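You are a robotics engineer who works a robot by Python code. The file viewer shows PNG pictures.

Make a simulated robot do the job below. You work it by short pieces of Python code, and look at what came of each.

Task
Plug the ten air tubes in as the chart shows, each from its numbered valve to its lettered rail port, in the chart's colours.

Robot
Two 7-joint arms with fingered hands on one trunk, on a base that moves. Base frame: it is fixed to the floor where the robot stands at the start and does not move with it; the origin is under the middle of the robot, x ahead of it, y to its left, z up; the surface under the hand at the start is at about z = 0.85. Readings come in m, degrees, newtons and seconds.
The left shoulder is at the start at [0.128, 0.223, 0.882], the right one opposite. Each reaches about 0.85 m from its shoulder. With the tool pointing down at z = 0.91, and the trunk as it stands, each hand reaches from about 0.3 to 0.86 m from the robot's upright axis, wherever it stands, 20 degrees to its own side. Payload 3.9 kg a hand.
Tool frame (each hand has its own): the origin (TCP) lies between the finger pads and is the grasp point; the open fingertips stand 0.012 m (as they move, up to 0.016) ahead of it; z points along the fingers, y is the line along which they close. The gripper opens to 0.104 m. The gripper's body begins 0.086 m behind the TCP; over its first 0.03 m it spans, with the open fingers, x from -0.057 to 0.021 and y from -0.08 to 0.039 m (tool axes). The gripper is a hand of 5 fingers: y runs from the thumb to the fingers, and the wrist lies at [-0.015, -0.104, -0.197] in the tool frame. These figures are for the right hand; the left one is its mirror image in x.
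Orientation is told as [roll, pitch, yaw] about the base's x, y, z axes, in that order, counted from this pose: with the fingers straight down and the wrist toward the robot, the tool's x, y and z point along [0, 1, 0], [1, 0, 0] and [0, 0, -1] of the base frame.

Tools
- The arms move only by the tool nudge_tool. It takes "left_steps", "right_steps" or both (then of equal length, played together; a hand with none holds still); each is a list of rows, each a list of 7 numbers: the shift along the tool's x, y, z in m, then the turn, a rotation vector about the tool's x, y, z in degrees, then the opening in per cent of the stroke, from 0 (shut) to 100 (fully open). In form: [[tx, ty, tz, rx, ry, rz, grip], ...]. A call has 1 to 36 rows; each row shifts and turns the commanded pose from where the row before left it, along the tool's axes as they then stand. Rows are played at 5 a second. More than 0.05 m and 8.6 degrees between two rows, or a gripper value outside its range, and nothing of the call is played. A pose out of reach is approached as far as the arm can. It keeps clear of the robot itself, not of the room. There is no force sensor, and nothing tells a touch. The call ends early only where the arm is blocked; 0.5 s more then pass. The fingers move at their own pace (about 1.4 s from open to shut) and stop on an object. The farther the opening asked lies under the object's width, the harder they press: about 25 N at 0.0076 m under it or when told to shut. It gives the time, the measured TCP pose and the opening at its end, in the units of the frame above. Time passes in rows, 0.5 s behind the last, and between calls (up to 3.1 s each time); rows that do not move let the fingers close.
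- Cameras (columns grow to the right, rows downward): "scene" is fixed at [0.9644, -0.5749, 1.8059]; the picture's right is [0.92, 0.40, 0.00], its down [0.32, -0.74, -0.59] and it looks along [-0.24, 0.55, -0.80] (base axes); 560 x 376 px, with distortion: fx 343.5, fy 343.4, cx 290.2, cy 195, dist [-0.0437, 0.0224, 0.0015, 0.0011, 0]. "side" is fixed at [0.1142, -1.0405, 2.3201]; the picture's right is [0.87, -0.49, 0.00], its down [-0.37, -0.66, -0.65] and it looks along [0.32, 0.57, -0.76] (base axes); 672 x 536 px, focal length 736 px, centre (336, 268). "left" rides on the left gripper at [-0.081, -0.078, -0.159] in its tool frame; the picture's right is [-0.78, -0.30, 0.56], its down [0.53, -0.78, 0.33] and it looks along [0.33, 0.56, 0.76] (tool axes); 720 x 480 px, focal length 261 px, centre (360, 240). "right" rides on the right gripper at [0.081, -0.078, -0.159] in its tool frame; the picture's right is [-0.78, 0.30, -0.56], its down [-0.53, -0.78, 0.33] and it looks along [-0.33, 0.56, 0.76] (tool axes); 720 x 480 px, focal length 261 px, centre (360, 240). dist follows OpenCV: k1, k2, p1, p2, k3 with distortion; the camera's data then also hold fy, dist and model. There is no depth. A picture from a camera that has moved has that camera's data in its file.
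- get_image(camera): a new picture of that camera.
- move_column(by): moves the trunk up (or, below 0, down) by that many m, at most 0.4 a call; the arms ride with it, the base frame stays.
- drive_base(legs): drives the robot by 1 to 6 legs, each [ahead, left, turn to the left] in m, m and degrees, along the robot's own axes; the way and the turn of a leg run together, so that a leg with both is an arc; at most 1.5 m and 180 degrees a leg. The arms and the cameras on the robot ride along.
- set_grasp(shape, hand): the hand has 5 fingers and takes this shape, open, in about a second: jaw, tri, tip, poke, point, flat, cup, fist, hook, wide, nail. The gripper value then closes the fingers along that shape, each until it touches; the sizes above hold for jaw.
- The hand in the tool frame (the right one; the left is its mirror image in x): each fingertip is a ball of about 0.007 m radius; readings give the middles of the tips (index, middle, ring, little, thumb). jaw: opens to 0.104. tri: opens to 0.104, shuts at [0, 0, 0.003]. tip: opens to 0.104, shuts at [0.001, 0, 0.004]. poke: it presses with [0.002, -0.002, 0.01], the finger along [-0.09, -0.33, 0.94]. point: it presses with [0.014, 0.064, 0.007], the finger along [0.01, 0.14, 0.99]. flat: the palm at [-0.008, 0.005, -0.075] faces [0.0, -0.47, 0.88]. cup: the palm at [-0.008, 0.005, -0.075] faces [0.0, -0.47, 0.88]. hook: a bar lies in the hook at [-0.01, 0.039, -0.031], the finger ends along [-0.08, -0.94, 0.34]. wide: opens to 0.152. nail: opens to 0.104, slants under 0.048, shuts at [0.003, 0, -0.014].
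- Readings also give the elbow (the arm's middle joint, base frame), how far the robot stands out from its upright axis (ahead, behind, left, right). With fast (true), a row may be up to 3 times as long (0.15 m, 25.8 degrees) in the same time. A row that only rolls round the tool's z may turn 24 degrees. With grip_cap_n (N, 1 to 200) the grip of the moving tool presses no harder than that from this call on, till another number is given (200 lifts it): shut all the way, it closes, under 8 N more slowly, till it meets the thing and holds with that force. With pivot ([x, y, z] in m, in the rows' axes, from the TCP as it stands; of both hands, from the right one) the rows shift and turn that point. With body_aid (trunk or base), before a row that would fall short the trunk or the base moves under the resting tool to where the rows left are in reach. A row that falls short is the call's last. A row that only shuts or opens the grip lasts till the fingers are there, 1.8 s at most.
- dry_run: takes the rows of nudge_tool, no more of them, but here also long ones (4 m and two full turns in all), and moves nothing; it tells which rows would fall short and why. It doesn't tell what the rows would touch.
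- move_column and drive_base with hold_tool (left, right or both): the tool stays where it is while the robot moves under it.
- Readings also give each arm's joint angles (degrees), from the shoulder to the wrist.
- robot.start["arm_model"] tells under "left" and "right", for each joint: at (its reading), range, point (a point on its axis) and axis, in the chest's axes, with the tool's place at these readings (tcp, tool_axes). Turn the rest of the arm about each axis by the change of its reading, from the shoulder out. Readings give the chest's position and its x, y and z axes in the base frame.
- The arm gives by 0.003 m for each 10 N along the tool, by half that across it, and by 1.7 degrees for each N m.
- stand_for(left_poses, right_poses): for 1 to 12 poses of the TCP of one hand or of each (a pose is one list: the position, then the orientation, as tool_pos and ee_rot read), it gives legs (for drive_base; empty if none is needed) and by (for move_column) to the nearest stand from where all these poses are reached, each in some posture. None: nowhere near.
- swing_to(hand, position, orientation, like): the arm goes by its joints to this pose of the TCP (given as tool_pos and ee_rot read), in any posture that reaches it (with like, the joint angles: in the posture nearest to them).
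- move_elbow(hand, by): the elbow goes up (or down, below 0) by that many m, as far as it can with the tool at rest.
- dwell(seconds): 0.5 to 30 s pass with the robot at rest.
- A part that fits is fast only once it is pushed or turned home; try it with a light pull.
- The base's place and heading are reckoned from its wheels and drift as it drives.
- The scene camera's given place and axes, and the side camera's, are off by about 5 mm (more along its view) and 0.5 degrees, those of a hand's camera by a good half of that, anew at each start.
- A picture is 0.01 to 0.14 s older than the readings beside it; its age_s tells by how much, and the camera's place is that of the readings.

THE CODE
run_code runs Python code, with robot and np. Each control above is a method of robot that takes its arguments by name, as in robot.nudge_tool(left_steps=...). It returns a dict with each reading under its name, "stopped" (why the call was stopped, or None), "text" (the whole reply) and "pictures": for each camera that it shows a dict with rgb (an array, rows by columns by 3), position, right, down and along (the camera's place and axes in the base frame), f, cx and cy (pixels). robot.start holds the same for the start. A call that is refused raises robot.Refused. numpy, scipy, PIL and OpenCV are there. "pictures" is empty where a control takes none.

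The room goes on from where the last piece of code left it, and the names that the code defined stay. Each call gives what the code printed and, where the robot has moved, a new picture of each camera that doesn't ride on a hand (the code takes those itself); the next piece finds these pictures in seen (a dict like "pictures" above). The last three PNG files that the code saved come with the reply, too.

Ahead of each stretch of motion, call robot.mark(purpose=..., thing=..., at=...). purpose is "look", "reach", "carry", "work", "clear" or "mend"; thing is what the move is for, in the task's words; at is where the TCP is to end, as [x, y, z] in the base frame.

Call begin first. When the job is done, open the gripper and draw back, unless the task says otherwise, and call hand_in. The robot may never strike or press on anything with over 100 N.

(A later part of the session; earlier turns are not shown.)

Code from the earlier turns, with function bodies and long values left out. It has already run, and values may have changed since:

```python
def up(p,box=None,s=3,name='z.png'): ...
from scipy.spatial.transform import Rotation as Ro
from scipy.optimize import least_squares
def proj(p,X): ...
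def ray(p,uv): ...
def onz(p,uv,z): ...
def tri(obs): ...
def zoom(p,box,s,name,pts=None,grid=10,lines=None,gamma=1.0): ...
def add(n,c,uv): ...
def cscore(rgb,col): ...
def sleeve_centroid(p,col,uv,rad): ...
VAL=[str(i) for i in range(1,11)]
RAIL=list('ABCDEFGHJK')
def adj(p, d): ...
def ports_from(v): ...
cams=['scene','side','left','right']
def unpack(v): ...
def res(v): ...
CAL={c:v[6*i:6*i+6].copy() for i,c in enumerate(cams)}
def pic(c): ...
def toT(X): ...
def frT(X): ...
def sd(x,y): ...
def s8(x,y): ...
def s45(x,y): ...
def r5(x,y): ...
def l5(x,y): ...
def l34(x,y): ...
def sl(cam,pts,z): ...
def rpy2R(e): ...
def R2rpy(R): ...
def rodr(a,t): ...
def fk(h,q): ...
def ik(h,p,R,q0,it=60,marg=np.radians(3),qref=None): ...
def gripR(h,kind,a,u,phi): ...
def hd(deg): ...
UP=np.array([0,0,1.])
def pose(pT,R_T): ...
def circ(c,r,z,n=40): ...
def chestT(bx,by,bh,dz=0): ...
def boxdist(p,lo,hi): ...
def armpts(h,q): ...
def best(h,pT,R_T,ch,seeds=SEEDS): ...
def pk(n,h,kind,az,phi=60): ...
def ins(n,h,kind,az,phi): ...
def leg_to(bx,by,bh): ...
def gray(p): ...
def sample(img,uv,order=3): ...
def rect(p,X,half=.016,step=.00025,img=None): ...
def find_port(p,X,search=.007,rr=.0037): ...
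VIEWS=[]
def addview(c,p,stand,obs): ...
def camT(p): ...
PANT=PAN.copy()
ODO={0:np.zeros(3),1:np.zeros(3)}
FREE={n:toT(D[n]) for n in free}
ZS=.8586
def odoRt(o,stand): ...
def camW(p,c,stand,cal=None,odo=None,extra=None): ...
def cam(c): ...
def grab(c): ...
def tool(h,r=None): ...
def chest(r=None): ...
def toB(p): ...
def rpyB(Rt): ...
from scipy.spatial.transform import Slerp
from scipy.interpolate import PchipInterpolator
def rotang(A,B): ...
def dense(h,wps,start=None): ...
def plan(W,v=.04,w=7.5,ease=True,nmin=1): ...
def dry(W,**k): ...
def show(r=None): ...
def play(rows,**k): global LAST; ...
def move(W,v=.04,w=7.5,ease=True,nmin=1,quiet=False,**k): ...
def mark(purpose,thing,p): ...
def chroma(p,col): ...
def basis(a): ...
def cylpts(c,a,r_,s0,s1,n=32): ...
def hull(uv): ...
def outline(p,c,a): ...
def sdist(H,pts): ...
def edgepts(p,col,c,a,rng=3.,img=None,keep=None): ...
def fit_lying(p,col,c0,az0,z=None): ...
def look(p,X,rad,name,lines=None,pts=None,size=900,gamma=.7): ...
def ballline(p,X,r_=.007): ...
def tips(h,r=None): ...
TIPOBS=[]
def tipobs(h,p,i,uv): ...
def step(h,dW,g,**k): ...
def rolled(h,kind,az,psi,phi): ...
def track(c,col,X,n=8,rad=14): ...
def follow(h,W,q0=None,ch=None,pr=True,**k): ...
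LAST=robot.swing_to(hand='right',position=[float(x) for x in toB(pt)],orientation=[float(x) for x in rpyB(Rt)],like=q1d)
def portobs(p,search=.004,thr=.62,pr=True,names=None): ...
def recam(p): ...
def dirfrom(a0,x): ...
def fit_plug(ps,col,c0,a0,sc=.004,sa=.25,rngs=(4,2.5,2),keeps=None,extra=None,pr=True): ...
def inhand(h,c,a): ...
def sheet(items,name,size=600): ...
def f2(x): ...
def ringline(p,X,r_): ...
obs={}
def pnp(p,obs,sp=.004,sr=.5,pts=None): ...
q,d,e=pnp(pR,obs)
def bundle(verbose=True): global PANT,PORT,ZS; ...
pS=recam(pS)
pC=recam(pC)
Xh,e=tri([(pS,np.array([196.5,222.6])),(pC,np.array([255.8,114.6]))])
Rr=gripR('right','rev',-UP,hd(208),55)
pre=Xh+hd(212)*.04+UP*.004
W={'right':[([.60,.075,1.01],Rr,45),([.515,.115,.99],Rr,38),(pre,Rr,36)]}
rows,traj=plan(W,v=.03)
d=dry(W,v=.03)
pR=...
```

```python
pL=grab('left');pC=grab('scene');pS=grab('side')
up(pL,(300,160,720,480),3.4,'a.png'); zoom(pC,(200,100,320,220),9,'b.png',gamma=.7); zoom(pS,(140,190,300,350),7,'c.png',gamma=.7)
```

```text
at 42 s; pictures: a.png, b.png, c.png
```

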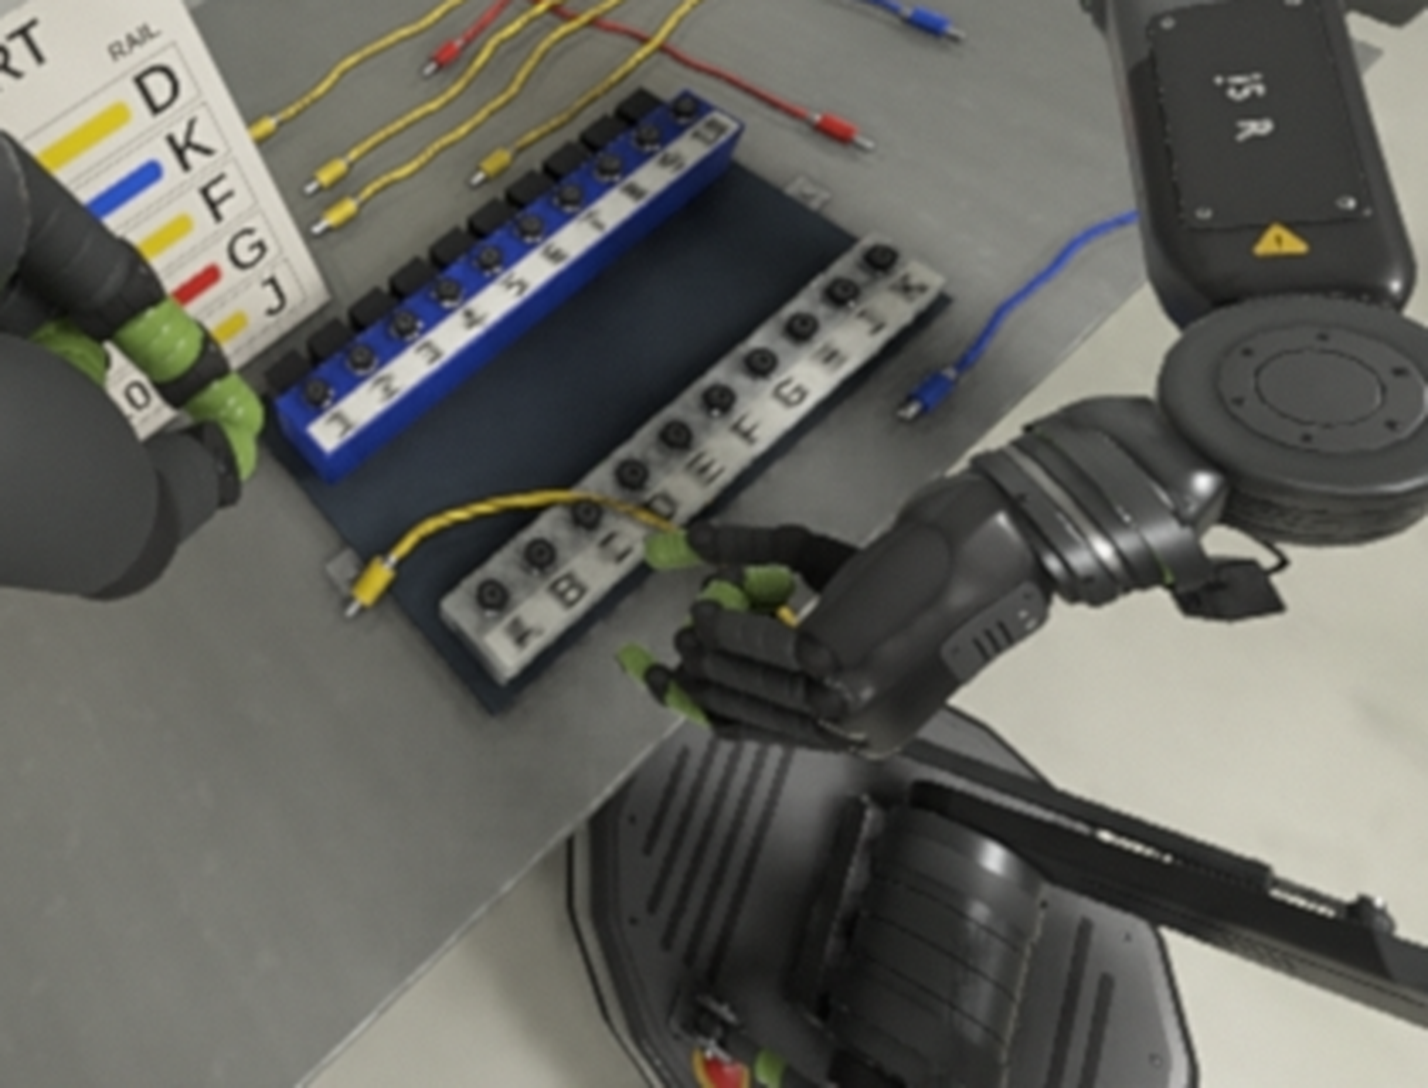

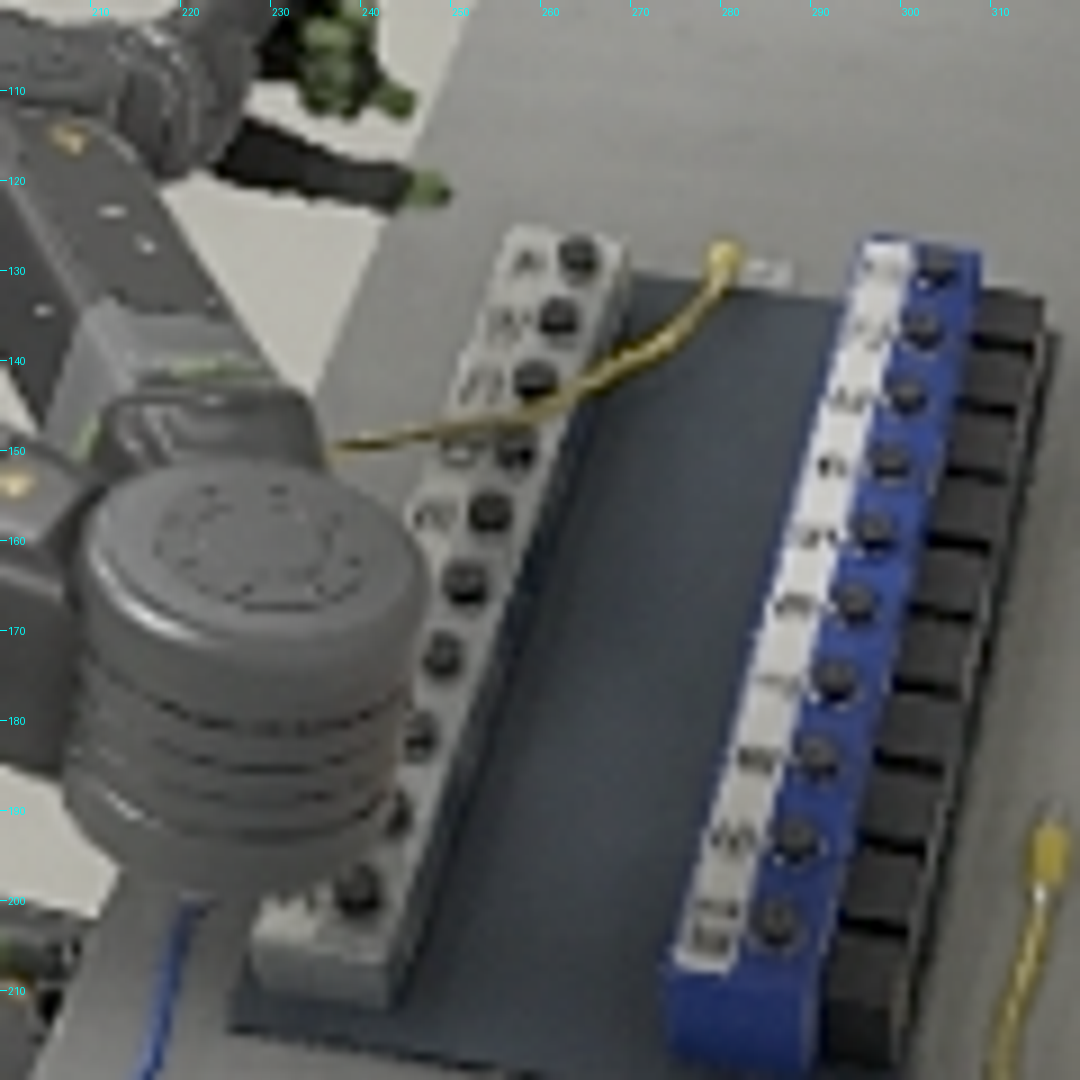

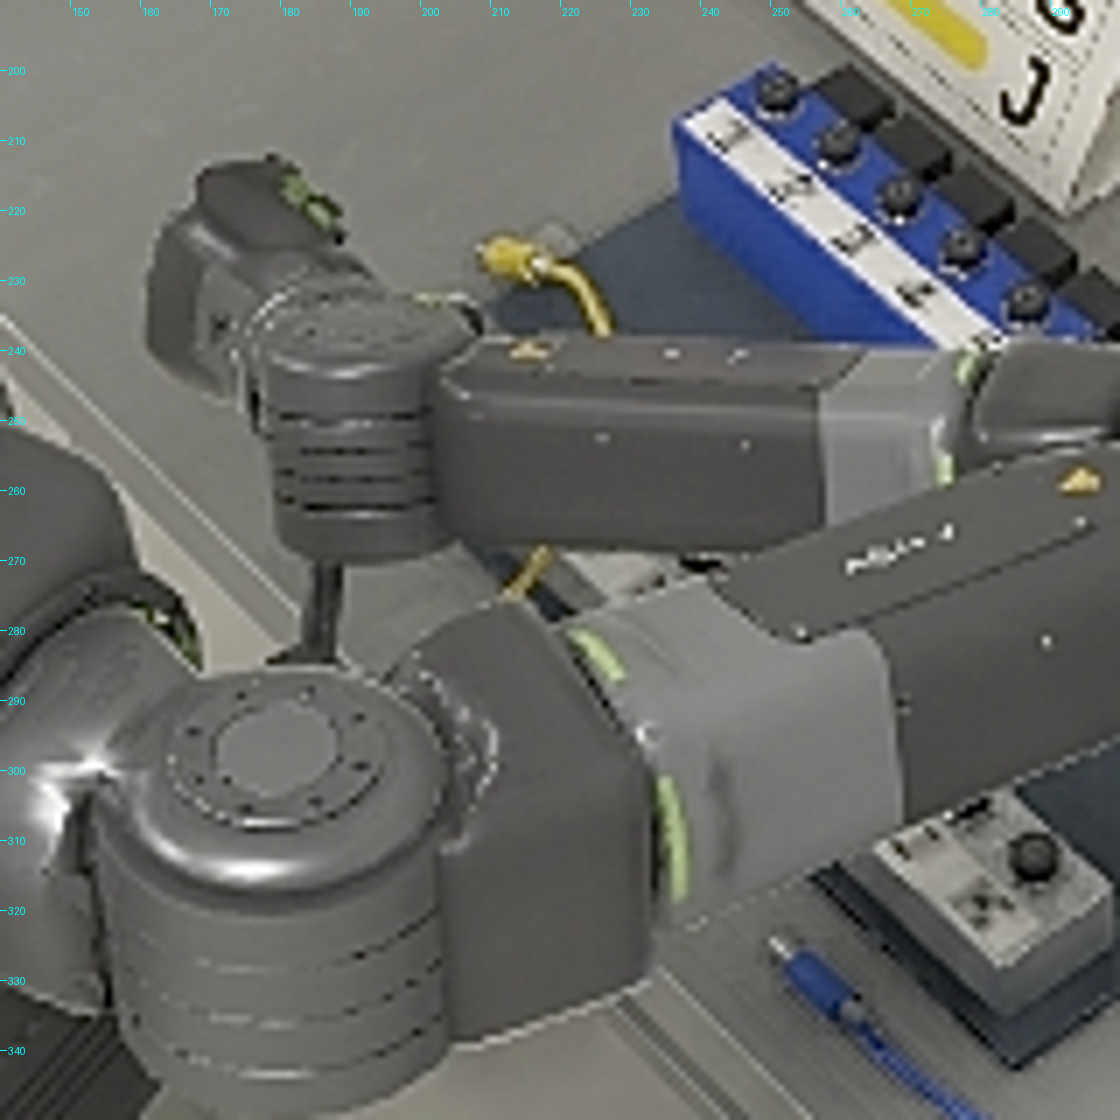

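```python
def refine(p,search=.006,thr=.55,pr=True,names=None,dz=(0,)):
    """set a hand camera's pose by the ports it sees"""
    best_={}
    for z in dz:
        q=dict(p); q['position']=p['position']+UP*z; o=portobs(q,search,thr,False,names)
        if len(o)>len(best_): best_=o
    if not best_: print('no ports'); return p,{}
    q,d,e=pnp(p,best_,.003,.25); o=portobs(q,.003,thr,False,names); o=o if len(o)>=len(best_) else best_
    q,d,e=pnp(p,o,.003,.25)
    bad=[n for n in o if np.linalg.norm(proj(q,PORT[n])[0]-o[n])>1.0]
    if bad and len(o)>len(bad): o={n:o[n] for n in o if n not in bad}; q,d,e=pnp(p,o,.003,.25)
    if pr: print(p['cam'],'ports',list(o),'shift',((q['position']-p['position'])*1e3).round(1),'rot',(d[3:]*57.3).round(2),'rms',round(e,2))
    return q,o
qL,oL=refine(pL); qR,oR=refine(pR,dz=(0,-.003,-.006))
X,e=tri([(qL,np.array([300+372/3.4,160+585/3.4])),(pC,np.array([200+723/9,100+260/9])),(pS,np.array([140+508/7,190+255/7]))]); print(X,e)
c,a,Es=fit_plug([qL,pC,pS],'Y',X,np.array([-.2,.97,0.]),sa=.5,rngs=(3,2,2,1.5))
sheet([(qL,c,22,outline(qL,c,a),Es[0]),(pC,c,12,outline(pC,c,a),Es[1]),(pS,c,14,outline(pS,c,a),Es[2]),(qR,c,30,outline(qR,c,a),None)],'a.png',480)
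```

```text
left ports ['1', '2', '3', '4', '5', '9', 'A', 'B', 'C', 'D', 'E', 'G', 'J'] shift [0.9 0.9 0. ] rot [0.05 0.07 0.11] rms 0.11
right ports ['A', 'B', 'C', 'D'] shift [ 0.6 -0.7 -0.5] rot [-0.09  0.01  0.04] rms 0.04
[0.5889 0.2411 0.8679] [-0.0372  0.0377 -0.1761  0.104   0.083  -0.1021]
fit [0.59   0.2393 0.8658] [-0.13   0.939 -0.319] [38, 16, 26] [np.float64(0.25), np.float64(0.29), np.float64(0.65)]
at 42 s; pictures: a.png
```

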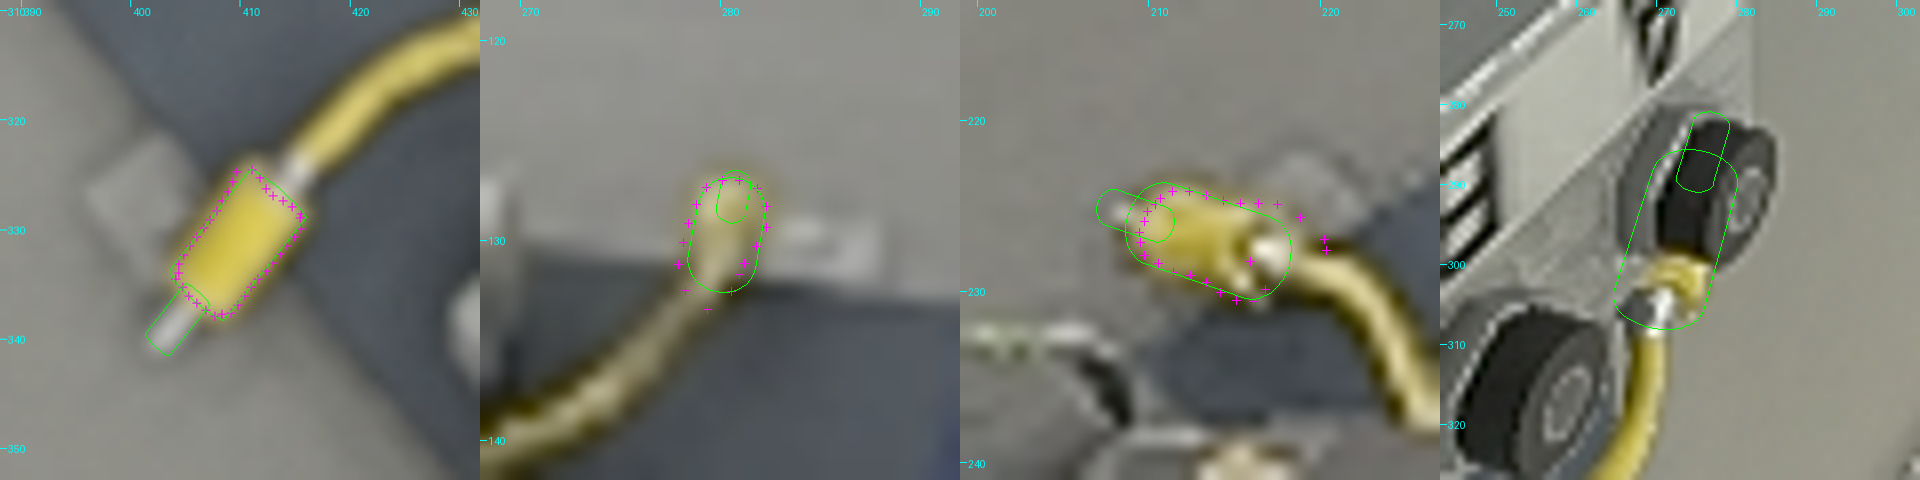

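```python
cY,aY=c.copy(),a.copy()
Rg=gripR('left','pen',aY,UP,55); GP=np.array([0,0,.0038]); pg=cY-Rg@GP; uY=UP-aY*aY[2]; uY/=np.linalg.norm(uY)
pl,Rl=tool('left'); Rm=Slerp([0,1],Ro.from_matrix([Rl,Rg]))(.6).as_matrix()
W={'left':[([.58,.28,1.09],Rm,24),(pg+uY*.022,Rg,23)],'right':[([.56,.04,1.0],Rr,36),([.60,.0,1.0],Rr,36)]}
follow('right',W['right'][-1:],pr=False); print(best('left',pg,Rg,chest()))
d=dry(W,v=.035)
if 'every row is in reach' in d['text']:
    mark('mend','yellow air tube that slipped out',pg); move(W,v=.035); show()
    pL=grab('left'); pR=grab('right'); qL,oL=refine(pL); qR,oR=refine(pR,dz=(0,-.003,-.006))
    c,a,Es=fit_plug([qL,qR],'Y',cY,aY)
    T=tips('left'); sheet([(qL,c,45,outline(qL,c,a)+[ballline(pL,T[0]),ballline(pL,T[4])],Es[0]),(qR,c,30,outline(qR,c,a),Es[1])],'a.png',750); up(pL,None,2,'b.png')
```

```text
(1.0, array([ 33.,   8., -40., 102.,  -3., -95.,  22.]), np.float64(0.066), np.float64(0.066), np.float64(0.428))
13 rows; every row is in reach
left fingertips at the last pose, as now bent (base frame): [[0.528, 0.367, 0.887], [0.526, 0.358, 0.95], [0.519, 0.371, 0.961], [0.514, 0.38, 0.969], [0.521, 0.368, 0.89]]
right fingertips at the last pose, as now bent (base frame): [[0.573, 0.154, 0.998], [0.565, 0.108, 1.035], [0.569, 0.107, 1.052], [0.571, 0.107, 1.066], [0.607, 0.114, 0.998]]
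left 13 rows; off [ 0.9 -1.5  0.8] 0.27
right 13 rows; off [-0.9  0.8 -0.1] 0.11
left: p [0.5901 0.2436 0.8911] open 0.0227 q [91.6, 24.8, -111.1, 105.0, 42.8, -74.4, 77.0] elbow [0.337 0.431 1.19 ]
right: p [0.5991 0.0008 0.9999] open 0.0365 q [106.8, 69.3, -123.8, 134.0, 30.0, -15.7, -11.7] elbow [ 0.462 -0.443  1.22 ]
t 45.7 stopped None chest z 1.1993
left ports ['1', '2', '3', 'A', 'B', 'C'] shift [0.1 0.7 1. ] rot [ 0.04 -0.04  0.06] rms 0.02
right ports ['6', '7', '8', 'B', 'C', 'D', 'E', 'F', 'G', 'H'] shift [ 1.3 -2.4 -0.5] rot [-0.07  0.05 -0.21] rms 0.07
fit [0.5911 0.238  0.8645] [-0.119  0.907 -0.405] [69, 31] [np.float64(0.26), np.float64(0.6)]
at 46 s; pictures: scene, side, a.png, b.png
```

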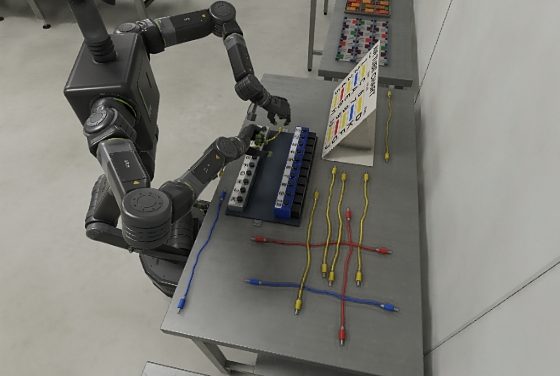

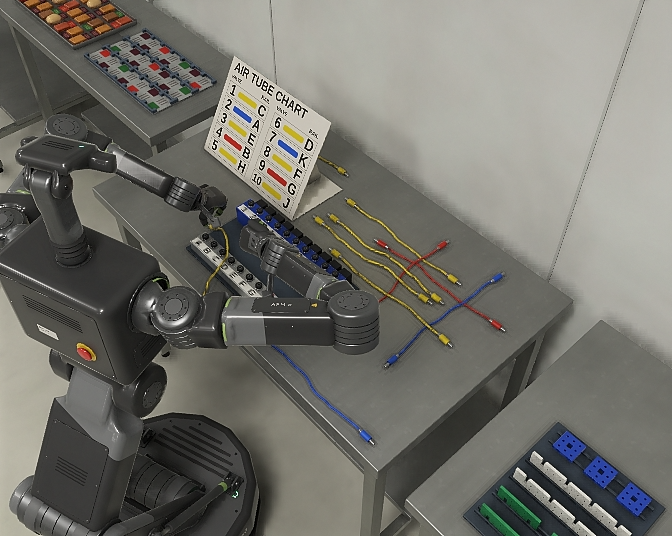

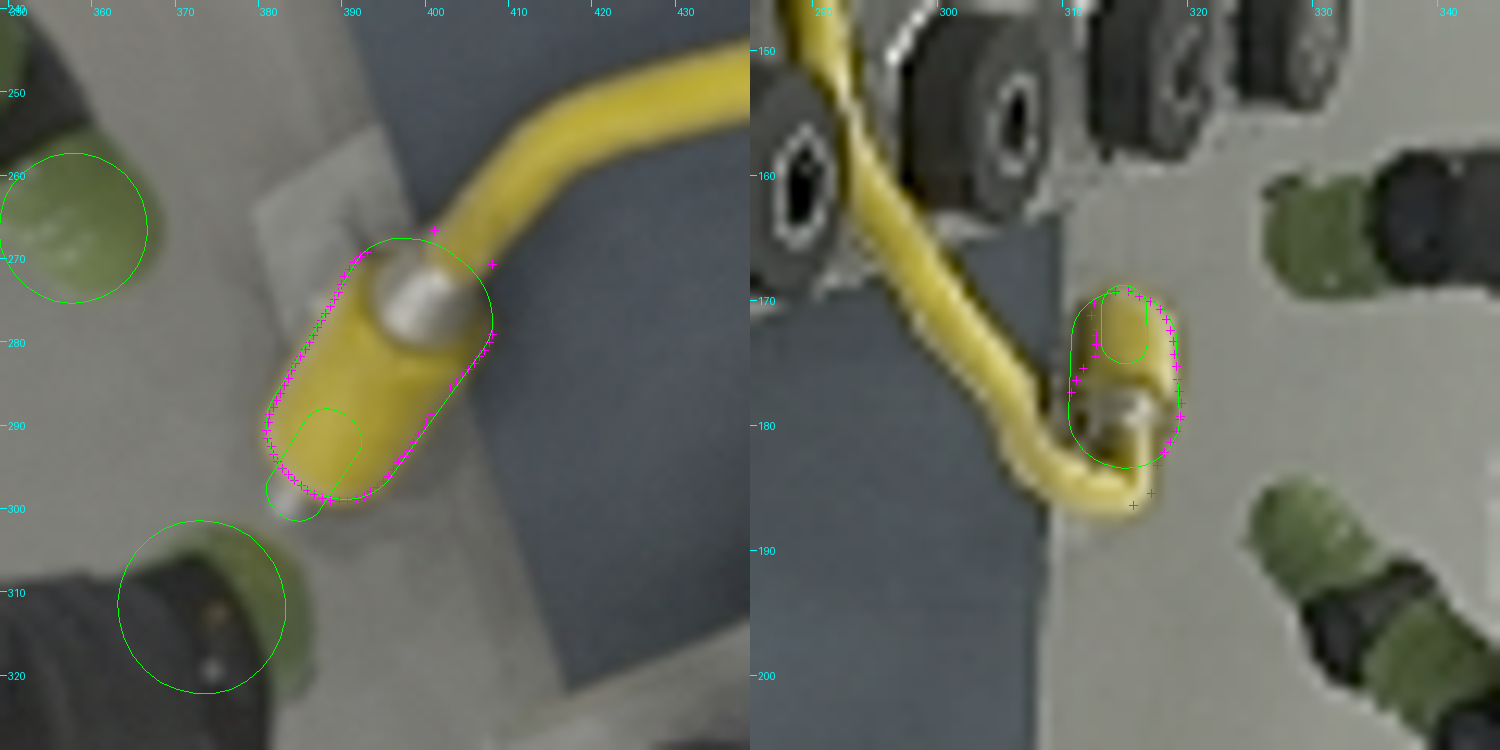

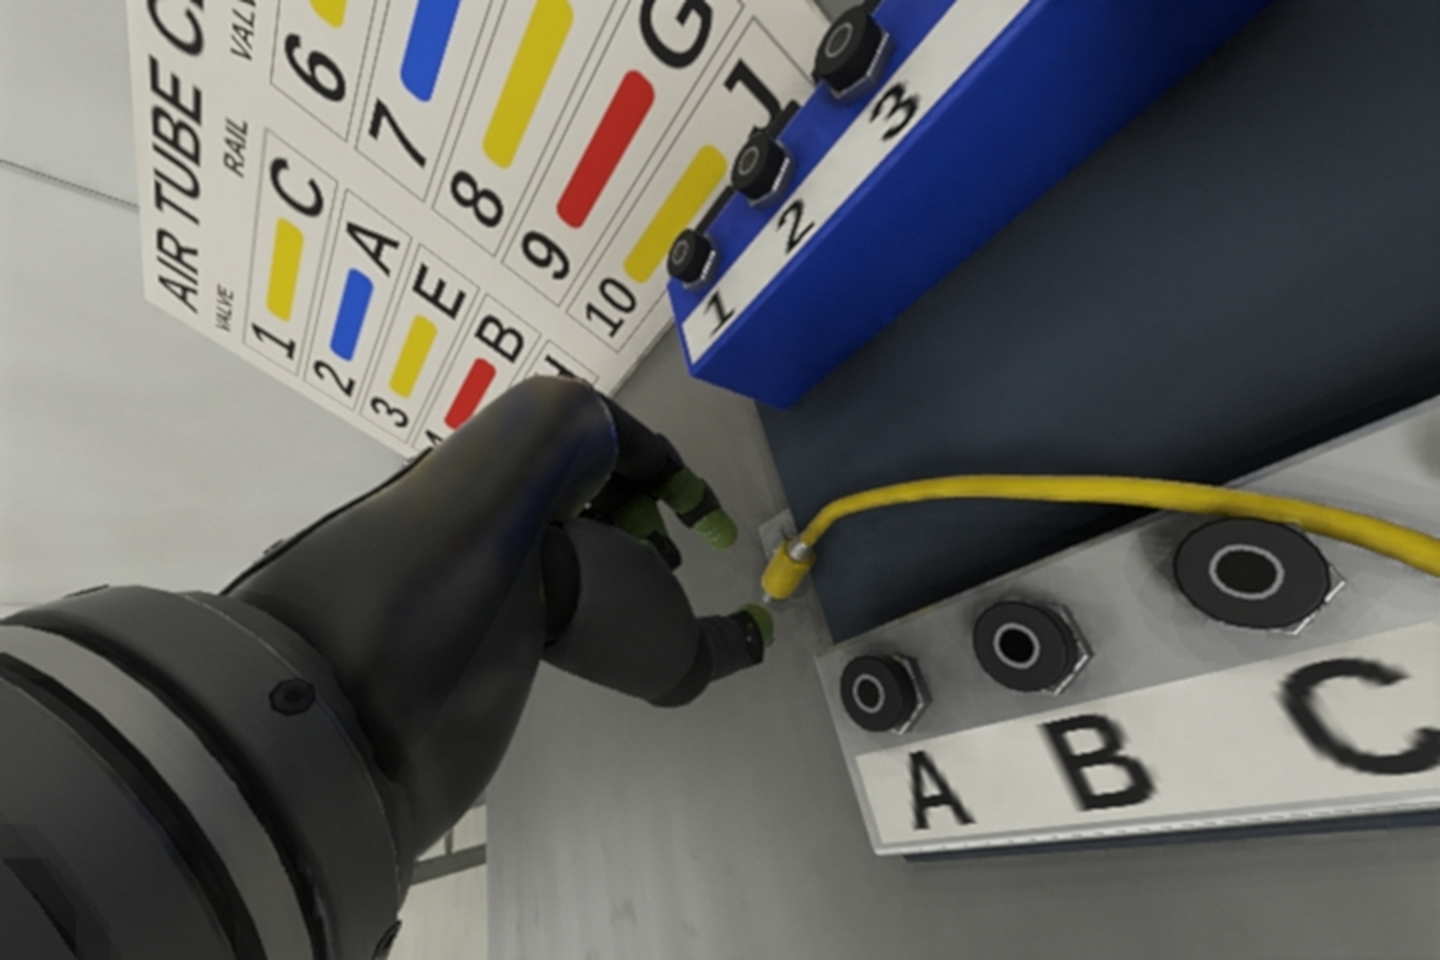

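```python
tipobs('left',pL,0,(359.8,266));tipobs('left',pL,4,(376.3,311.5))
addview('left',pL['raw'],1,oL); addview('right',pR['raw'],1,oR)
bundle()
def camM(p): return np.stack([p['right'],p['down'],p['along']],1)
def toread(p,q,X=None,R=None,a=None):
    """world quantities (as the port-refined camera q has them) -> the frame of the readings (camera p)"""
    M=camM(p)@camM(q).T
    if X is not None: return M@(np.array(X)-q['position'])+p['position']
    return M@(R if R is not None else a)
pL=recam(pL);pR=recam(pR); qL,oL=refine(pL); qR,oR=refine(pR,dz=(0,-.003))
cY,aY,Es=fit_plug([qL,qR,recam(pS)],'Y',c,a)
p,R=tool('left'); print('grasp centre in the picture',proj(pL,p+R@GP))
cr_,ar_=toread(pL,qL,X=cY),toread(pL,qL,a=aY); inhand('left',cr_,ar_)
Rg=gripR('left','pen',ar_,UP,55); pg=cr_-Rg@GP
move({'left':[(pg,Rg,20)]},v=.01); show()
pL=grab('left'); pR=grab('right'); qL,oL=refine(pL); qR,oR=refine(pR,dz=(0,-.003))
c,a,Es=fit_plug([qL,qR],'Y',cY,aY); inhand('left',toread(pL,qL,X=c),toread(pL,qL,a=a)); print(LAST['left_fingertips'])
T=tips('left'); sheet([(qL,c,45,outline(qL,c,a)+[ballline(pL,T[0]),ballline(pL,T[4])],Es[0]),(qR,c,25,outline(qR,c,a),Es[1])],'a.png',750)
```

```text
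4 left 6 rms 0.04 [-0.16  0.99 -0.06 -0.05 -0.01  0.08]
5 right 19 rms 0.11 [-0.23 -0.79  0.66  0.07 -0.07  0.03]
6 left 1 rms 0.12 [-1.55  0.43  0.15 -0.02 -0.07  0.01]
7 right 10 rms 0.11 [-1.19  0.18 -0.39 -0.12  0.11 -0.05]
8 left 4 rms 0.06 [ 0.86  0.2  -0.38 -0.04  0.11 -0.04]
9 left 6 rms 0.02 [-0.82  0.44 -0.13  0.03 -0.03  0.06]
10 right 10 rms 0.07 [-0.63  1.64 -0.8  -0.05  0.01 -0.12]
[[-0.9576  1.3433  1.1615  0.0218  0.1502  0.2811]
 [ 1.2421 -1.2469  0.9733  0.0456  0.118  -0.1198]]
panel [ 0.6921  0.025  -0.0005  0.038   0.9243 -0.1551  0.      0.9021] ZS 0.8598 odo {1: array([-3.04, -0.27, -0.22])}
left ports ['1', '2', '3', 'A', 'B', 'C'] shift [-0.3  0.6  0.6] rot [ 0.02 -0.03  0.07] rms 0.02
right ports ['6', '7', '8', 'B', 'C', 'D', 'E', 'F', 'G', 'H'] shift [ 1.2 -1.5 -0.1] rot [-0.05  0.01 -0.12] rms 0.07
fit [0.5912 0.2383 0.8647] [-0.128  0.91  -0.395] [68, 33, 25] [np.float64(0.24), np.float64(0.78), np.float64(0.54)]
grasp centre in the picture [[366.6612 286.7483]]
left in hand: c [-13.4   0.1  24.3] a [ 0.768 -0.005  0.64 ] phi 50.2
left 4 rows; off [-0.2 -1.4  3.3] 0.31
left: p [0.5913 0.2354 0.871 ] open 0.0207 q [88.2, 26.0, -110.2, 103.7, 40.7, -70.0, 78.8] elbow [0.332 0.432 1.175]
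right: p [0.5993 0.0001 1.0001] open 0.0365 q [106.7, 69.4, -123.8, 134.0, 30.0, -15.7, -11.7] elbow [ 0.463 -0.443  1.22 ]
t 46.9 stopped None chest z 1.1985
left ports ['1', '2', '3', 'A', 'B', 'C'] shift [ 0.5 -0.4  0.1] rot [-0.    0.05  0.05] rms 0.04
right ports ['6', '7', '8', 'B', 'C', 'D', 'E', 'F', 'G', 'H'] shift [ 1.2 -1.6  0. ] rot [-0.02  0.01 -0.11] rms 0.09
fit [0.591  0.2383 0.8651] [-0.106  0.904 -0.415] [74, 30] [np.float64(0.49), np.float64(0.67)]
left in hand: c [ 2.1 -0.2  6.6] a [0.807 0.027 0.589] phi 53.9
[[0.0, 0.0174, 0.0037], [0.0089, -0.004, -0.0471], [0.0256, -0.0067, -0.0549], [0.037, -0.0079, -0.0618], [0.0012, -0.019, 0.0026]]
at 47 s; pictures: scene, side, a.png
```

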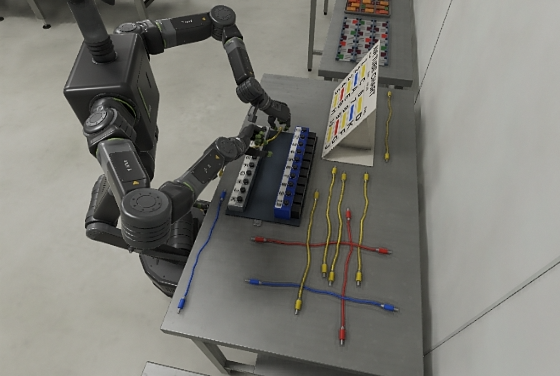

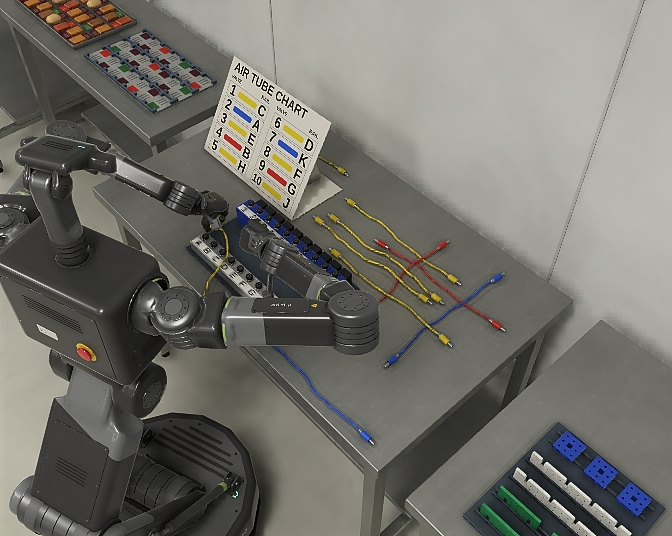

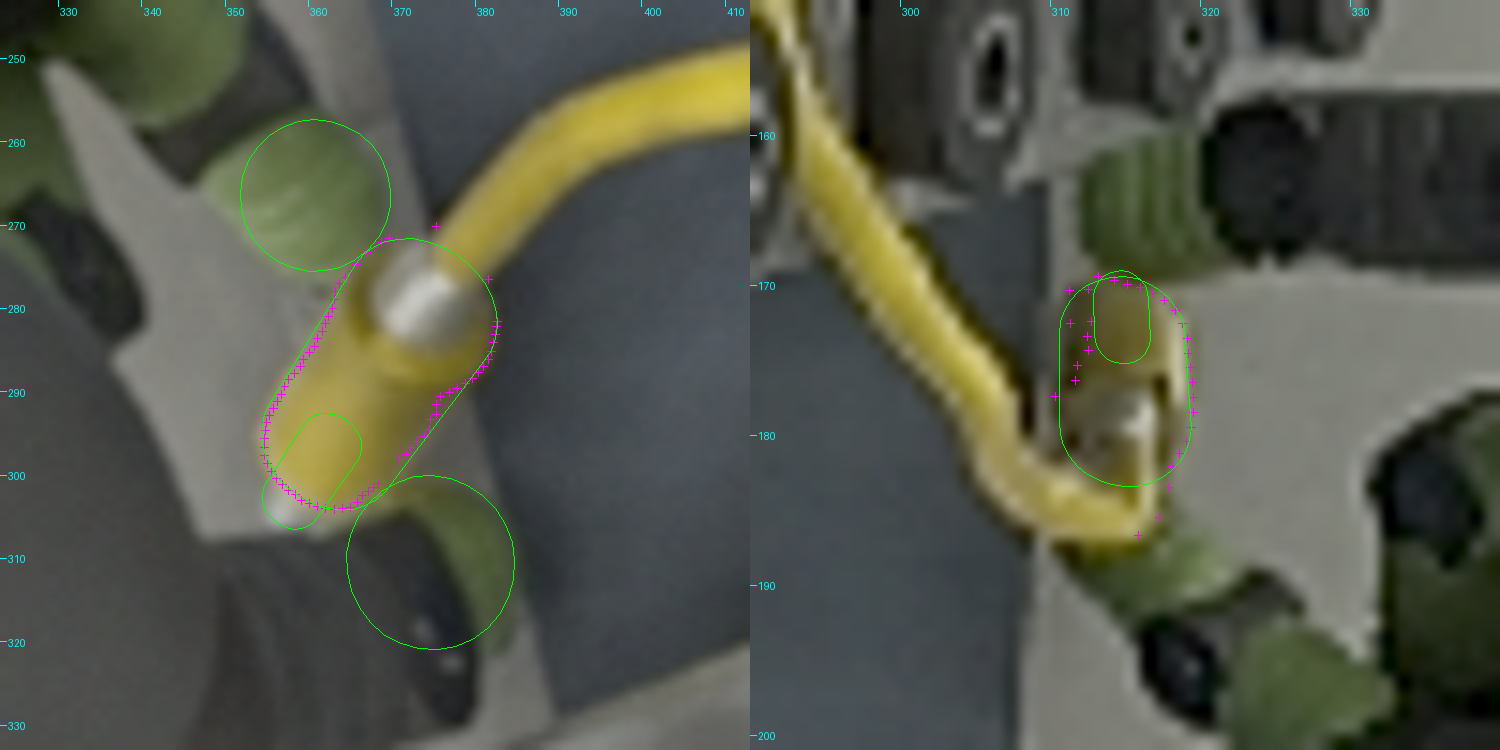

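```python
play({'left':[step('left',[0,0,.0015],20),[0,0,0,0,0,0,0]]},grip_cap_n=6); show(); print(LAST['left_fingertips'])
def held_fit(h,p,col,H,sy=.0004,pr=True,others=()):
    """plug in the hand's own picture, kept near the middle plane of the pinch"""
    pt,Rt=tool(h); ex=lambda c,a:np.array([(Rt.T@(c-pt))[1]/sy,(Rt.T@a)[1]/.04])
    c,a,Es=fit_plug([p,*others],col,pt+Rt@H[0],Rt@H[1],extra=ex,pr=pr); return c,a,Es,inhand(h,c,a)
pL=grab('left'); c,a,Es,HL=held_fit('left',pL,'Y',(np.array([.002,0,.006]),np.array([.81,0,.59])))
pR=grab('right'); T=tips('left'); sheet([(pL,c,45,outline(pL,c,a)+[ballline(pL,T[0]),ballline(pL,T[4])],Es[0]),(pR,c,25,None,None)],'a.png',750)
```

```text
left: p [0.5909 0.2352 0.8712] open 0.0085 q [88.2, 26.0, -110.1, 103.8, 40.8, -70.1, 78.8] elbow [0.332 0.432 1.175]
right: p [0.5994 0.0003 1.    ] open 0.0365 q [106.7, 69.4, -123.8, 134.0, 30.0, -15.7, -11.7] elbow [ 0.463 -0.443  1.22 ]
t 48.3 stopped None chest z 1.1985
[[-0.0017, 0.0087, 0.0034], [0.0078, -0.0023, -0.0526], [0.0248, -0.0075, -0.0598], [0.0362, -0.0083, -0.0655], [0.0006, -0.0147, 0.0033]]
fit [0.5899 0.2411 0.8609] [-0.086  0.918 -0.387] [59] [np.float64(0.44)]
left in hand: c [ 3.9 -0.2 11.3] a [0.825 0.048 0.563] phi 55.7
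at 48 s; pictures: scene, side, a.png
```

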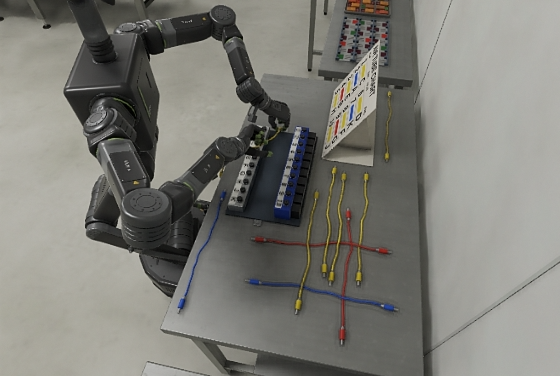

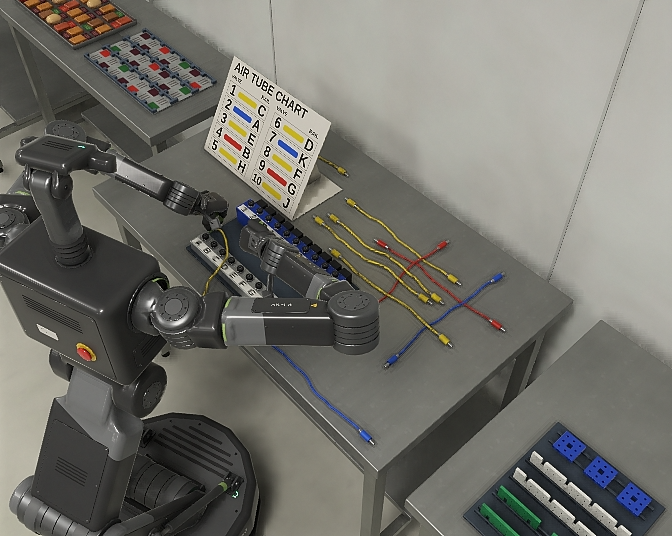

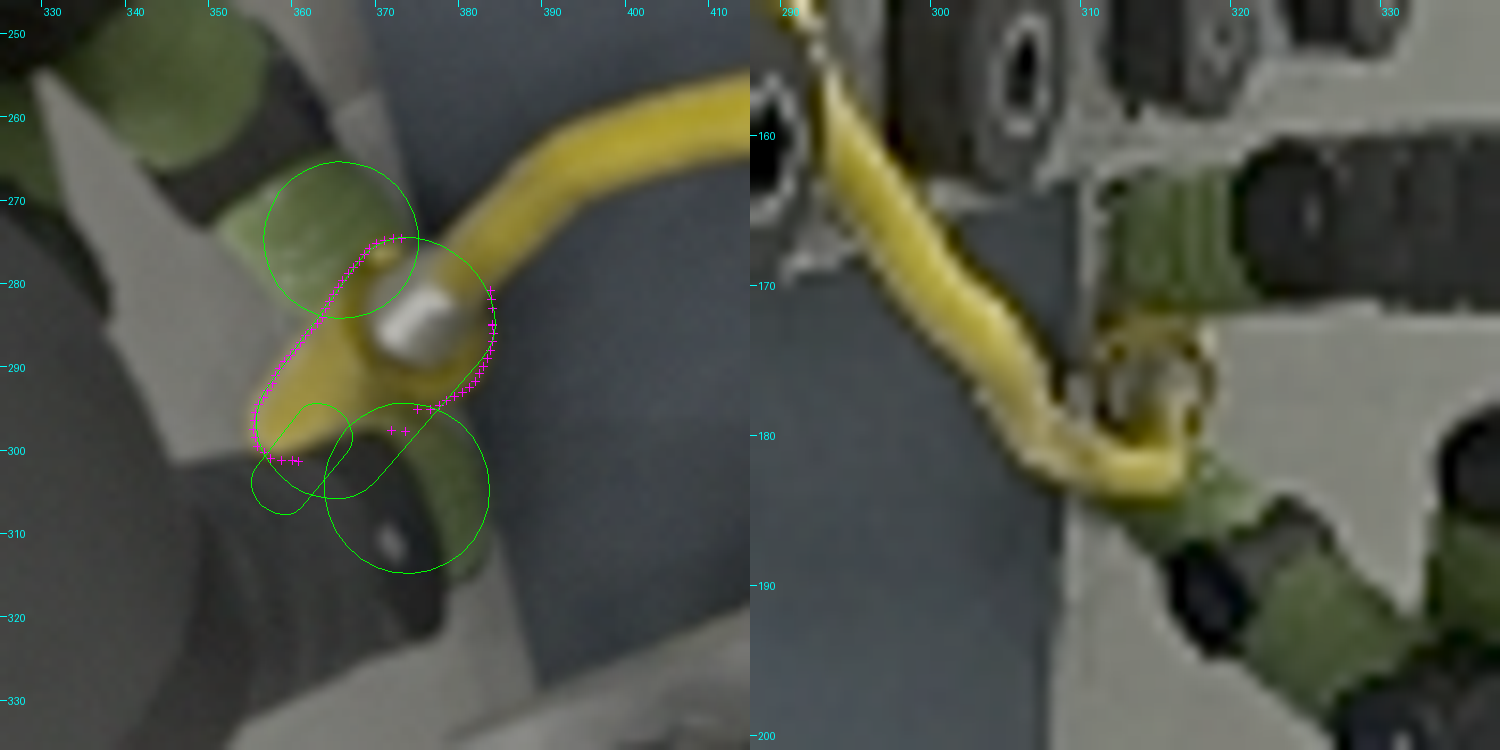

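```python
def ymid(h): f=LAST[h+'_fingertips']; return (f[0][1]+f[4][1])/2+.0004
def held_fit(h,p,col,H,sy=.0005,pr=True,others=(),ym=None,**k):
    pt,Rt=tool(h); ym=ymid(h) if ym is None else ym; ex=lambda c,a:np.array([((Rt.T@(c-pt))[1]-ym)/sy,(Rt.T@a)[1]/.04])
    c,a,Es=fit_plug([p,*others],col,pt+Rt@H[0],Rt@H[1],extra=ex,pr=pr,**k); H=inhand(h,c,a); return c,a,Es,H
c,a,Es,HL=held_fit('left',pL,'Y',(np.array([.002,-.002,.006]),np.array([.81,0,.59])))
def rows_from(h,ps,Rs,g):
    p,R=tool(h); rows=[]; g=np.broadcast_to(g,len(ps))
    for a,B,gg in zip(ps,Rs,g):
        rows.append([*map(float,R.T@(a-p)),*map(float,np.degrees(Ro.from_matrix(R.T@B).as_rotvec())),float(gg)]); p,R=a,B
    return rows
def timed(h,wps,speeds,start=None):
    """way points, with the path's length shared out over the rows as the speeds say"""
    Pp,Rr_,Gg=dense(h,wps,start); s=np.r_[0,np.cumsum([max(np.linalg.norm(Pp[k+1]-Pp[k]),rotang(Rr_[k],Rr_[k+1])*.001,1e-5) for k in range(len(wps))])]
    ss=np.minimum(np.cumsum(speeds)/np.sum(speeds)*s[-1],s[-1]); ps=PchipInterpolator(s,Pp)(ss) if len(wps)>1 else Pp[0]+np.outer(ss/s[-1],Pp[1]-Pp[0])
    return ps,Slerp(s,Ro.from_matrix(Rr_))(ss).as_matrix(),np.interp(ss,s,Gg)
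p0,Rl=tool('left'); Re=rolled('left','pen',72,50,55)
ps,Rs,gs=timed('left',[(p0+[0,.003,.03],Rl,0),([.61,.25,1.12],Re,0),([.615,.252,1.275],Re,0)],[.3,.6,1,1.2,1.2,1.2,1.2,1.2,1.1,1,.9,.8,.7,.6,.5,.45,.4,.35,.3,.25,.15])
rows={'left':rows_from('left',ps,Rs,0)}; d=robot.dry_run(left_steps=rows['left']); print(d['text'])
if 'every row is in reach' in d['text']:
    mark('mend','yellow air tube that slipped out',ps[-1]); play(rows); show()
    pL=grab('left'); c,a,Es,HL=held_fit('left',pL,'Y',HL); print(LAST['left_fingertips'])
    pR=grab('right'); sheet([(pL,c,45,outline(pL,c,a),Es[0])],'a.png'); up(pR,None,2,'b.png')
    o=track('side','Y',[.568,.135,.98],7)
```

```text
fit [0.5881 0.238  0.8648] [-0.064  0.906 -0.418] [57] [np.float64(0.42)]
left in hand: c [ 1.8 -2.4  6.9] a [0.805 0.068 0.59 ] phi 53.8
every row is in reach
left fingertips at the last pose, as now bent (base frame): [[0.554, 0.378, 1.27], [0.544, 0.403, 1.322], [0.542, 0.422, 1.325], [0.542, 0.434, 1.327], [0.531, 0.383, 1.27]]
left: p [0.614  0.2529 1.2737] open 0.0 q [116.2, 31.9, -81.2, 72.3, 112.0, -77.7, 13.5] elbow [0.286 0.447 1.321]
right: p [0.5997 0.0008 0.9999] open 0.0365 q [107.3, 69.4, -124.1, 134.1, 30.4, -15.7, -11.9] elbow [ 0.463 -0.443  1.22 ]
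t 53.1 stopped None chest z 1.1973
fit [0.6048 0.2477 1.2913] [ 0.264  0.771 -0.579] [22] [np.float64(0.11)]
left in hand: c [-12.1  -7.  -15. ] a [0.935 0.007 0.353] phi 69.3
[[-0.0012, 0.004, 0.0039], [0.0082, -0.0032, -0.0545], [0.0252, -0.0066, -0.0626], [0.0366, -0.0056, -0.0675], [0.0004, -0.0064, 0.0038]]
None [212.4 232.6]
None [212.3 232.6]
None [212.3 232.6]
None [212.3 232.6]
None [212.3 232.6]
None [212.4 232.6]
None [212.3 232.6]
at 56 s; pictures: scene, side, a.png, b.png
```

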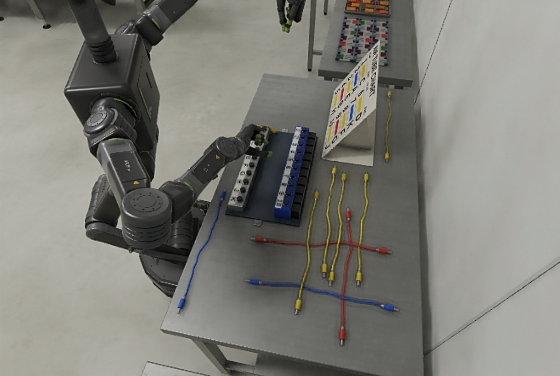

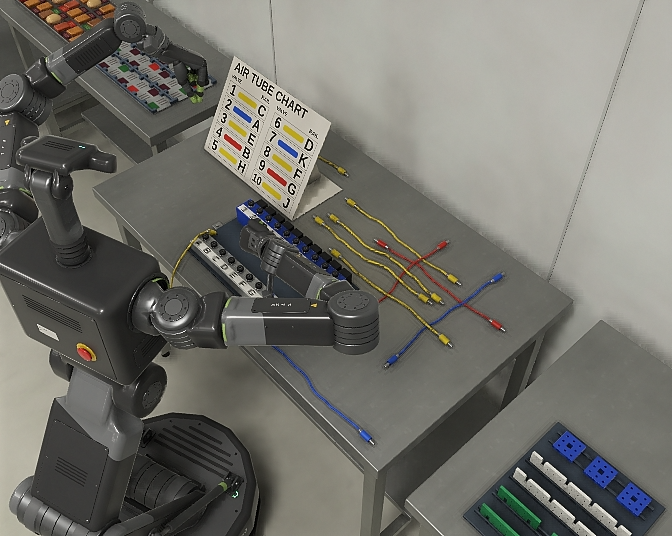

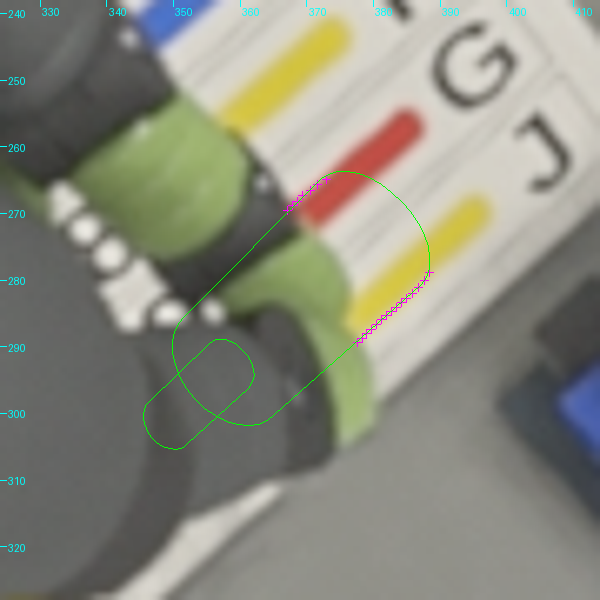

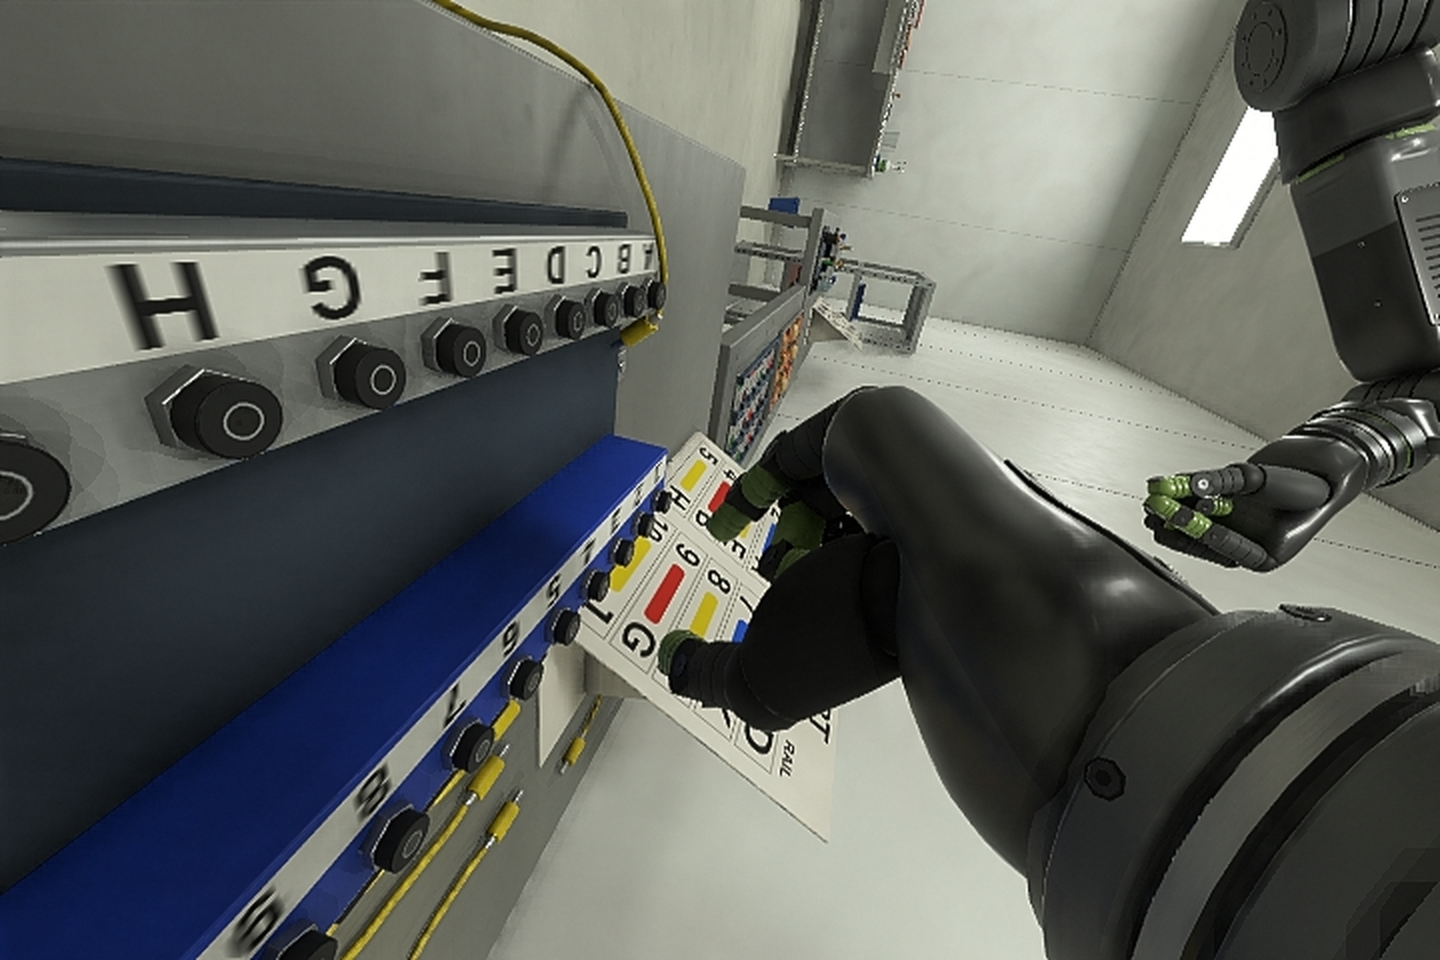

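```python
pL=grab('left');pC=grab('scene');pS=grab('side');pR=grab('right')
qL,oL=refine(pL); qR,oR=refine(pR,dz=(0,-.003))
X=np.array([.53,.21,.88])
sheet([(qL,X,75,None,None),(qR,X,65,None,None)],'a.png',900); sheet([(pC,X,35,None,None),(pS,X+[-.05,0,-.04],55,None,None)],'b.png',900)
look(qR,tool('left')[0],60,'c.png',gamma=.5)
```

```text
left ports ['1', '2', '3', '4', '5', '6', '7', '8', '9', '10', 'A', 'B', 'C', 'D', 'E', 'F', 'G'] shift [ 0.7  1.7 -0.6] rot [-0.    0.02  0.09] rms 0.09
right ports ['6', '7', '8', 'C', 'D', 'E', 'F', 'G', 'H'] shift [ 1.1 -1.4 -0.1] rot [-0.05  0.01 -0.13] rms 0.06
at 58 s; pictures: a.png, b.png, c.png
```

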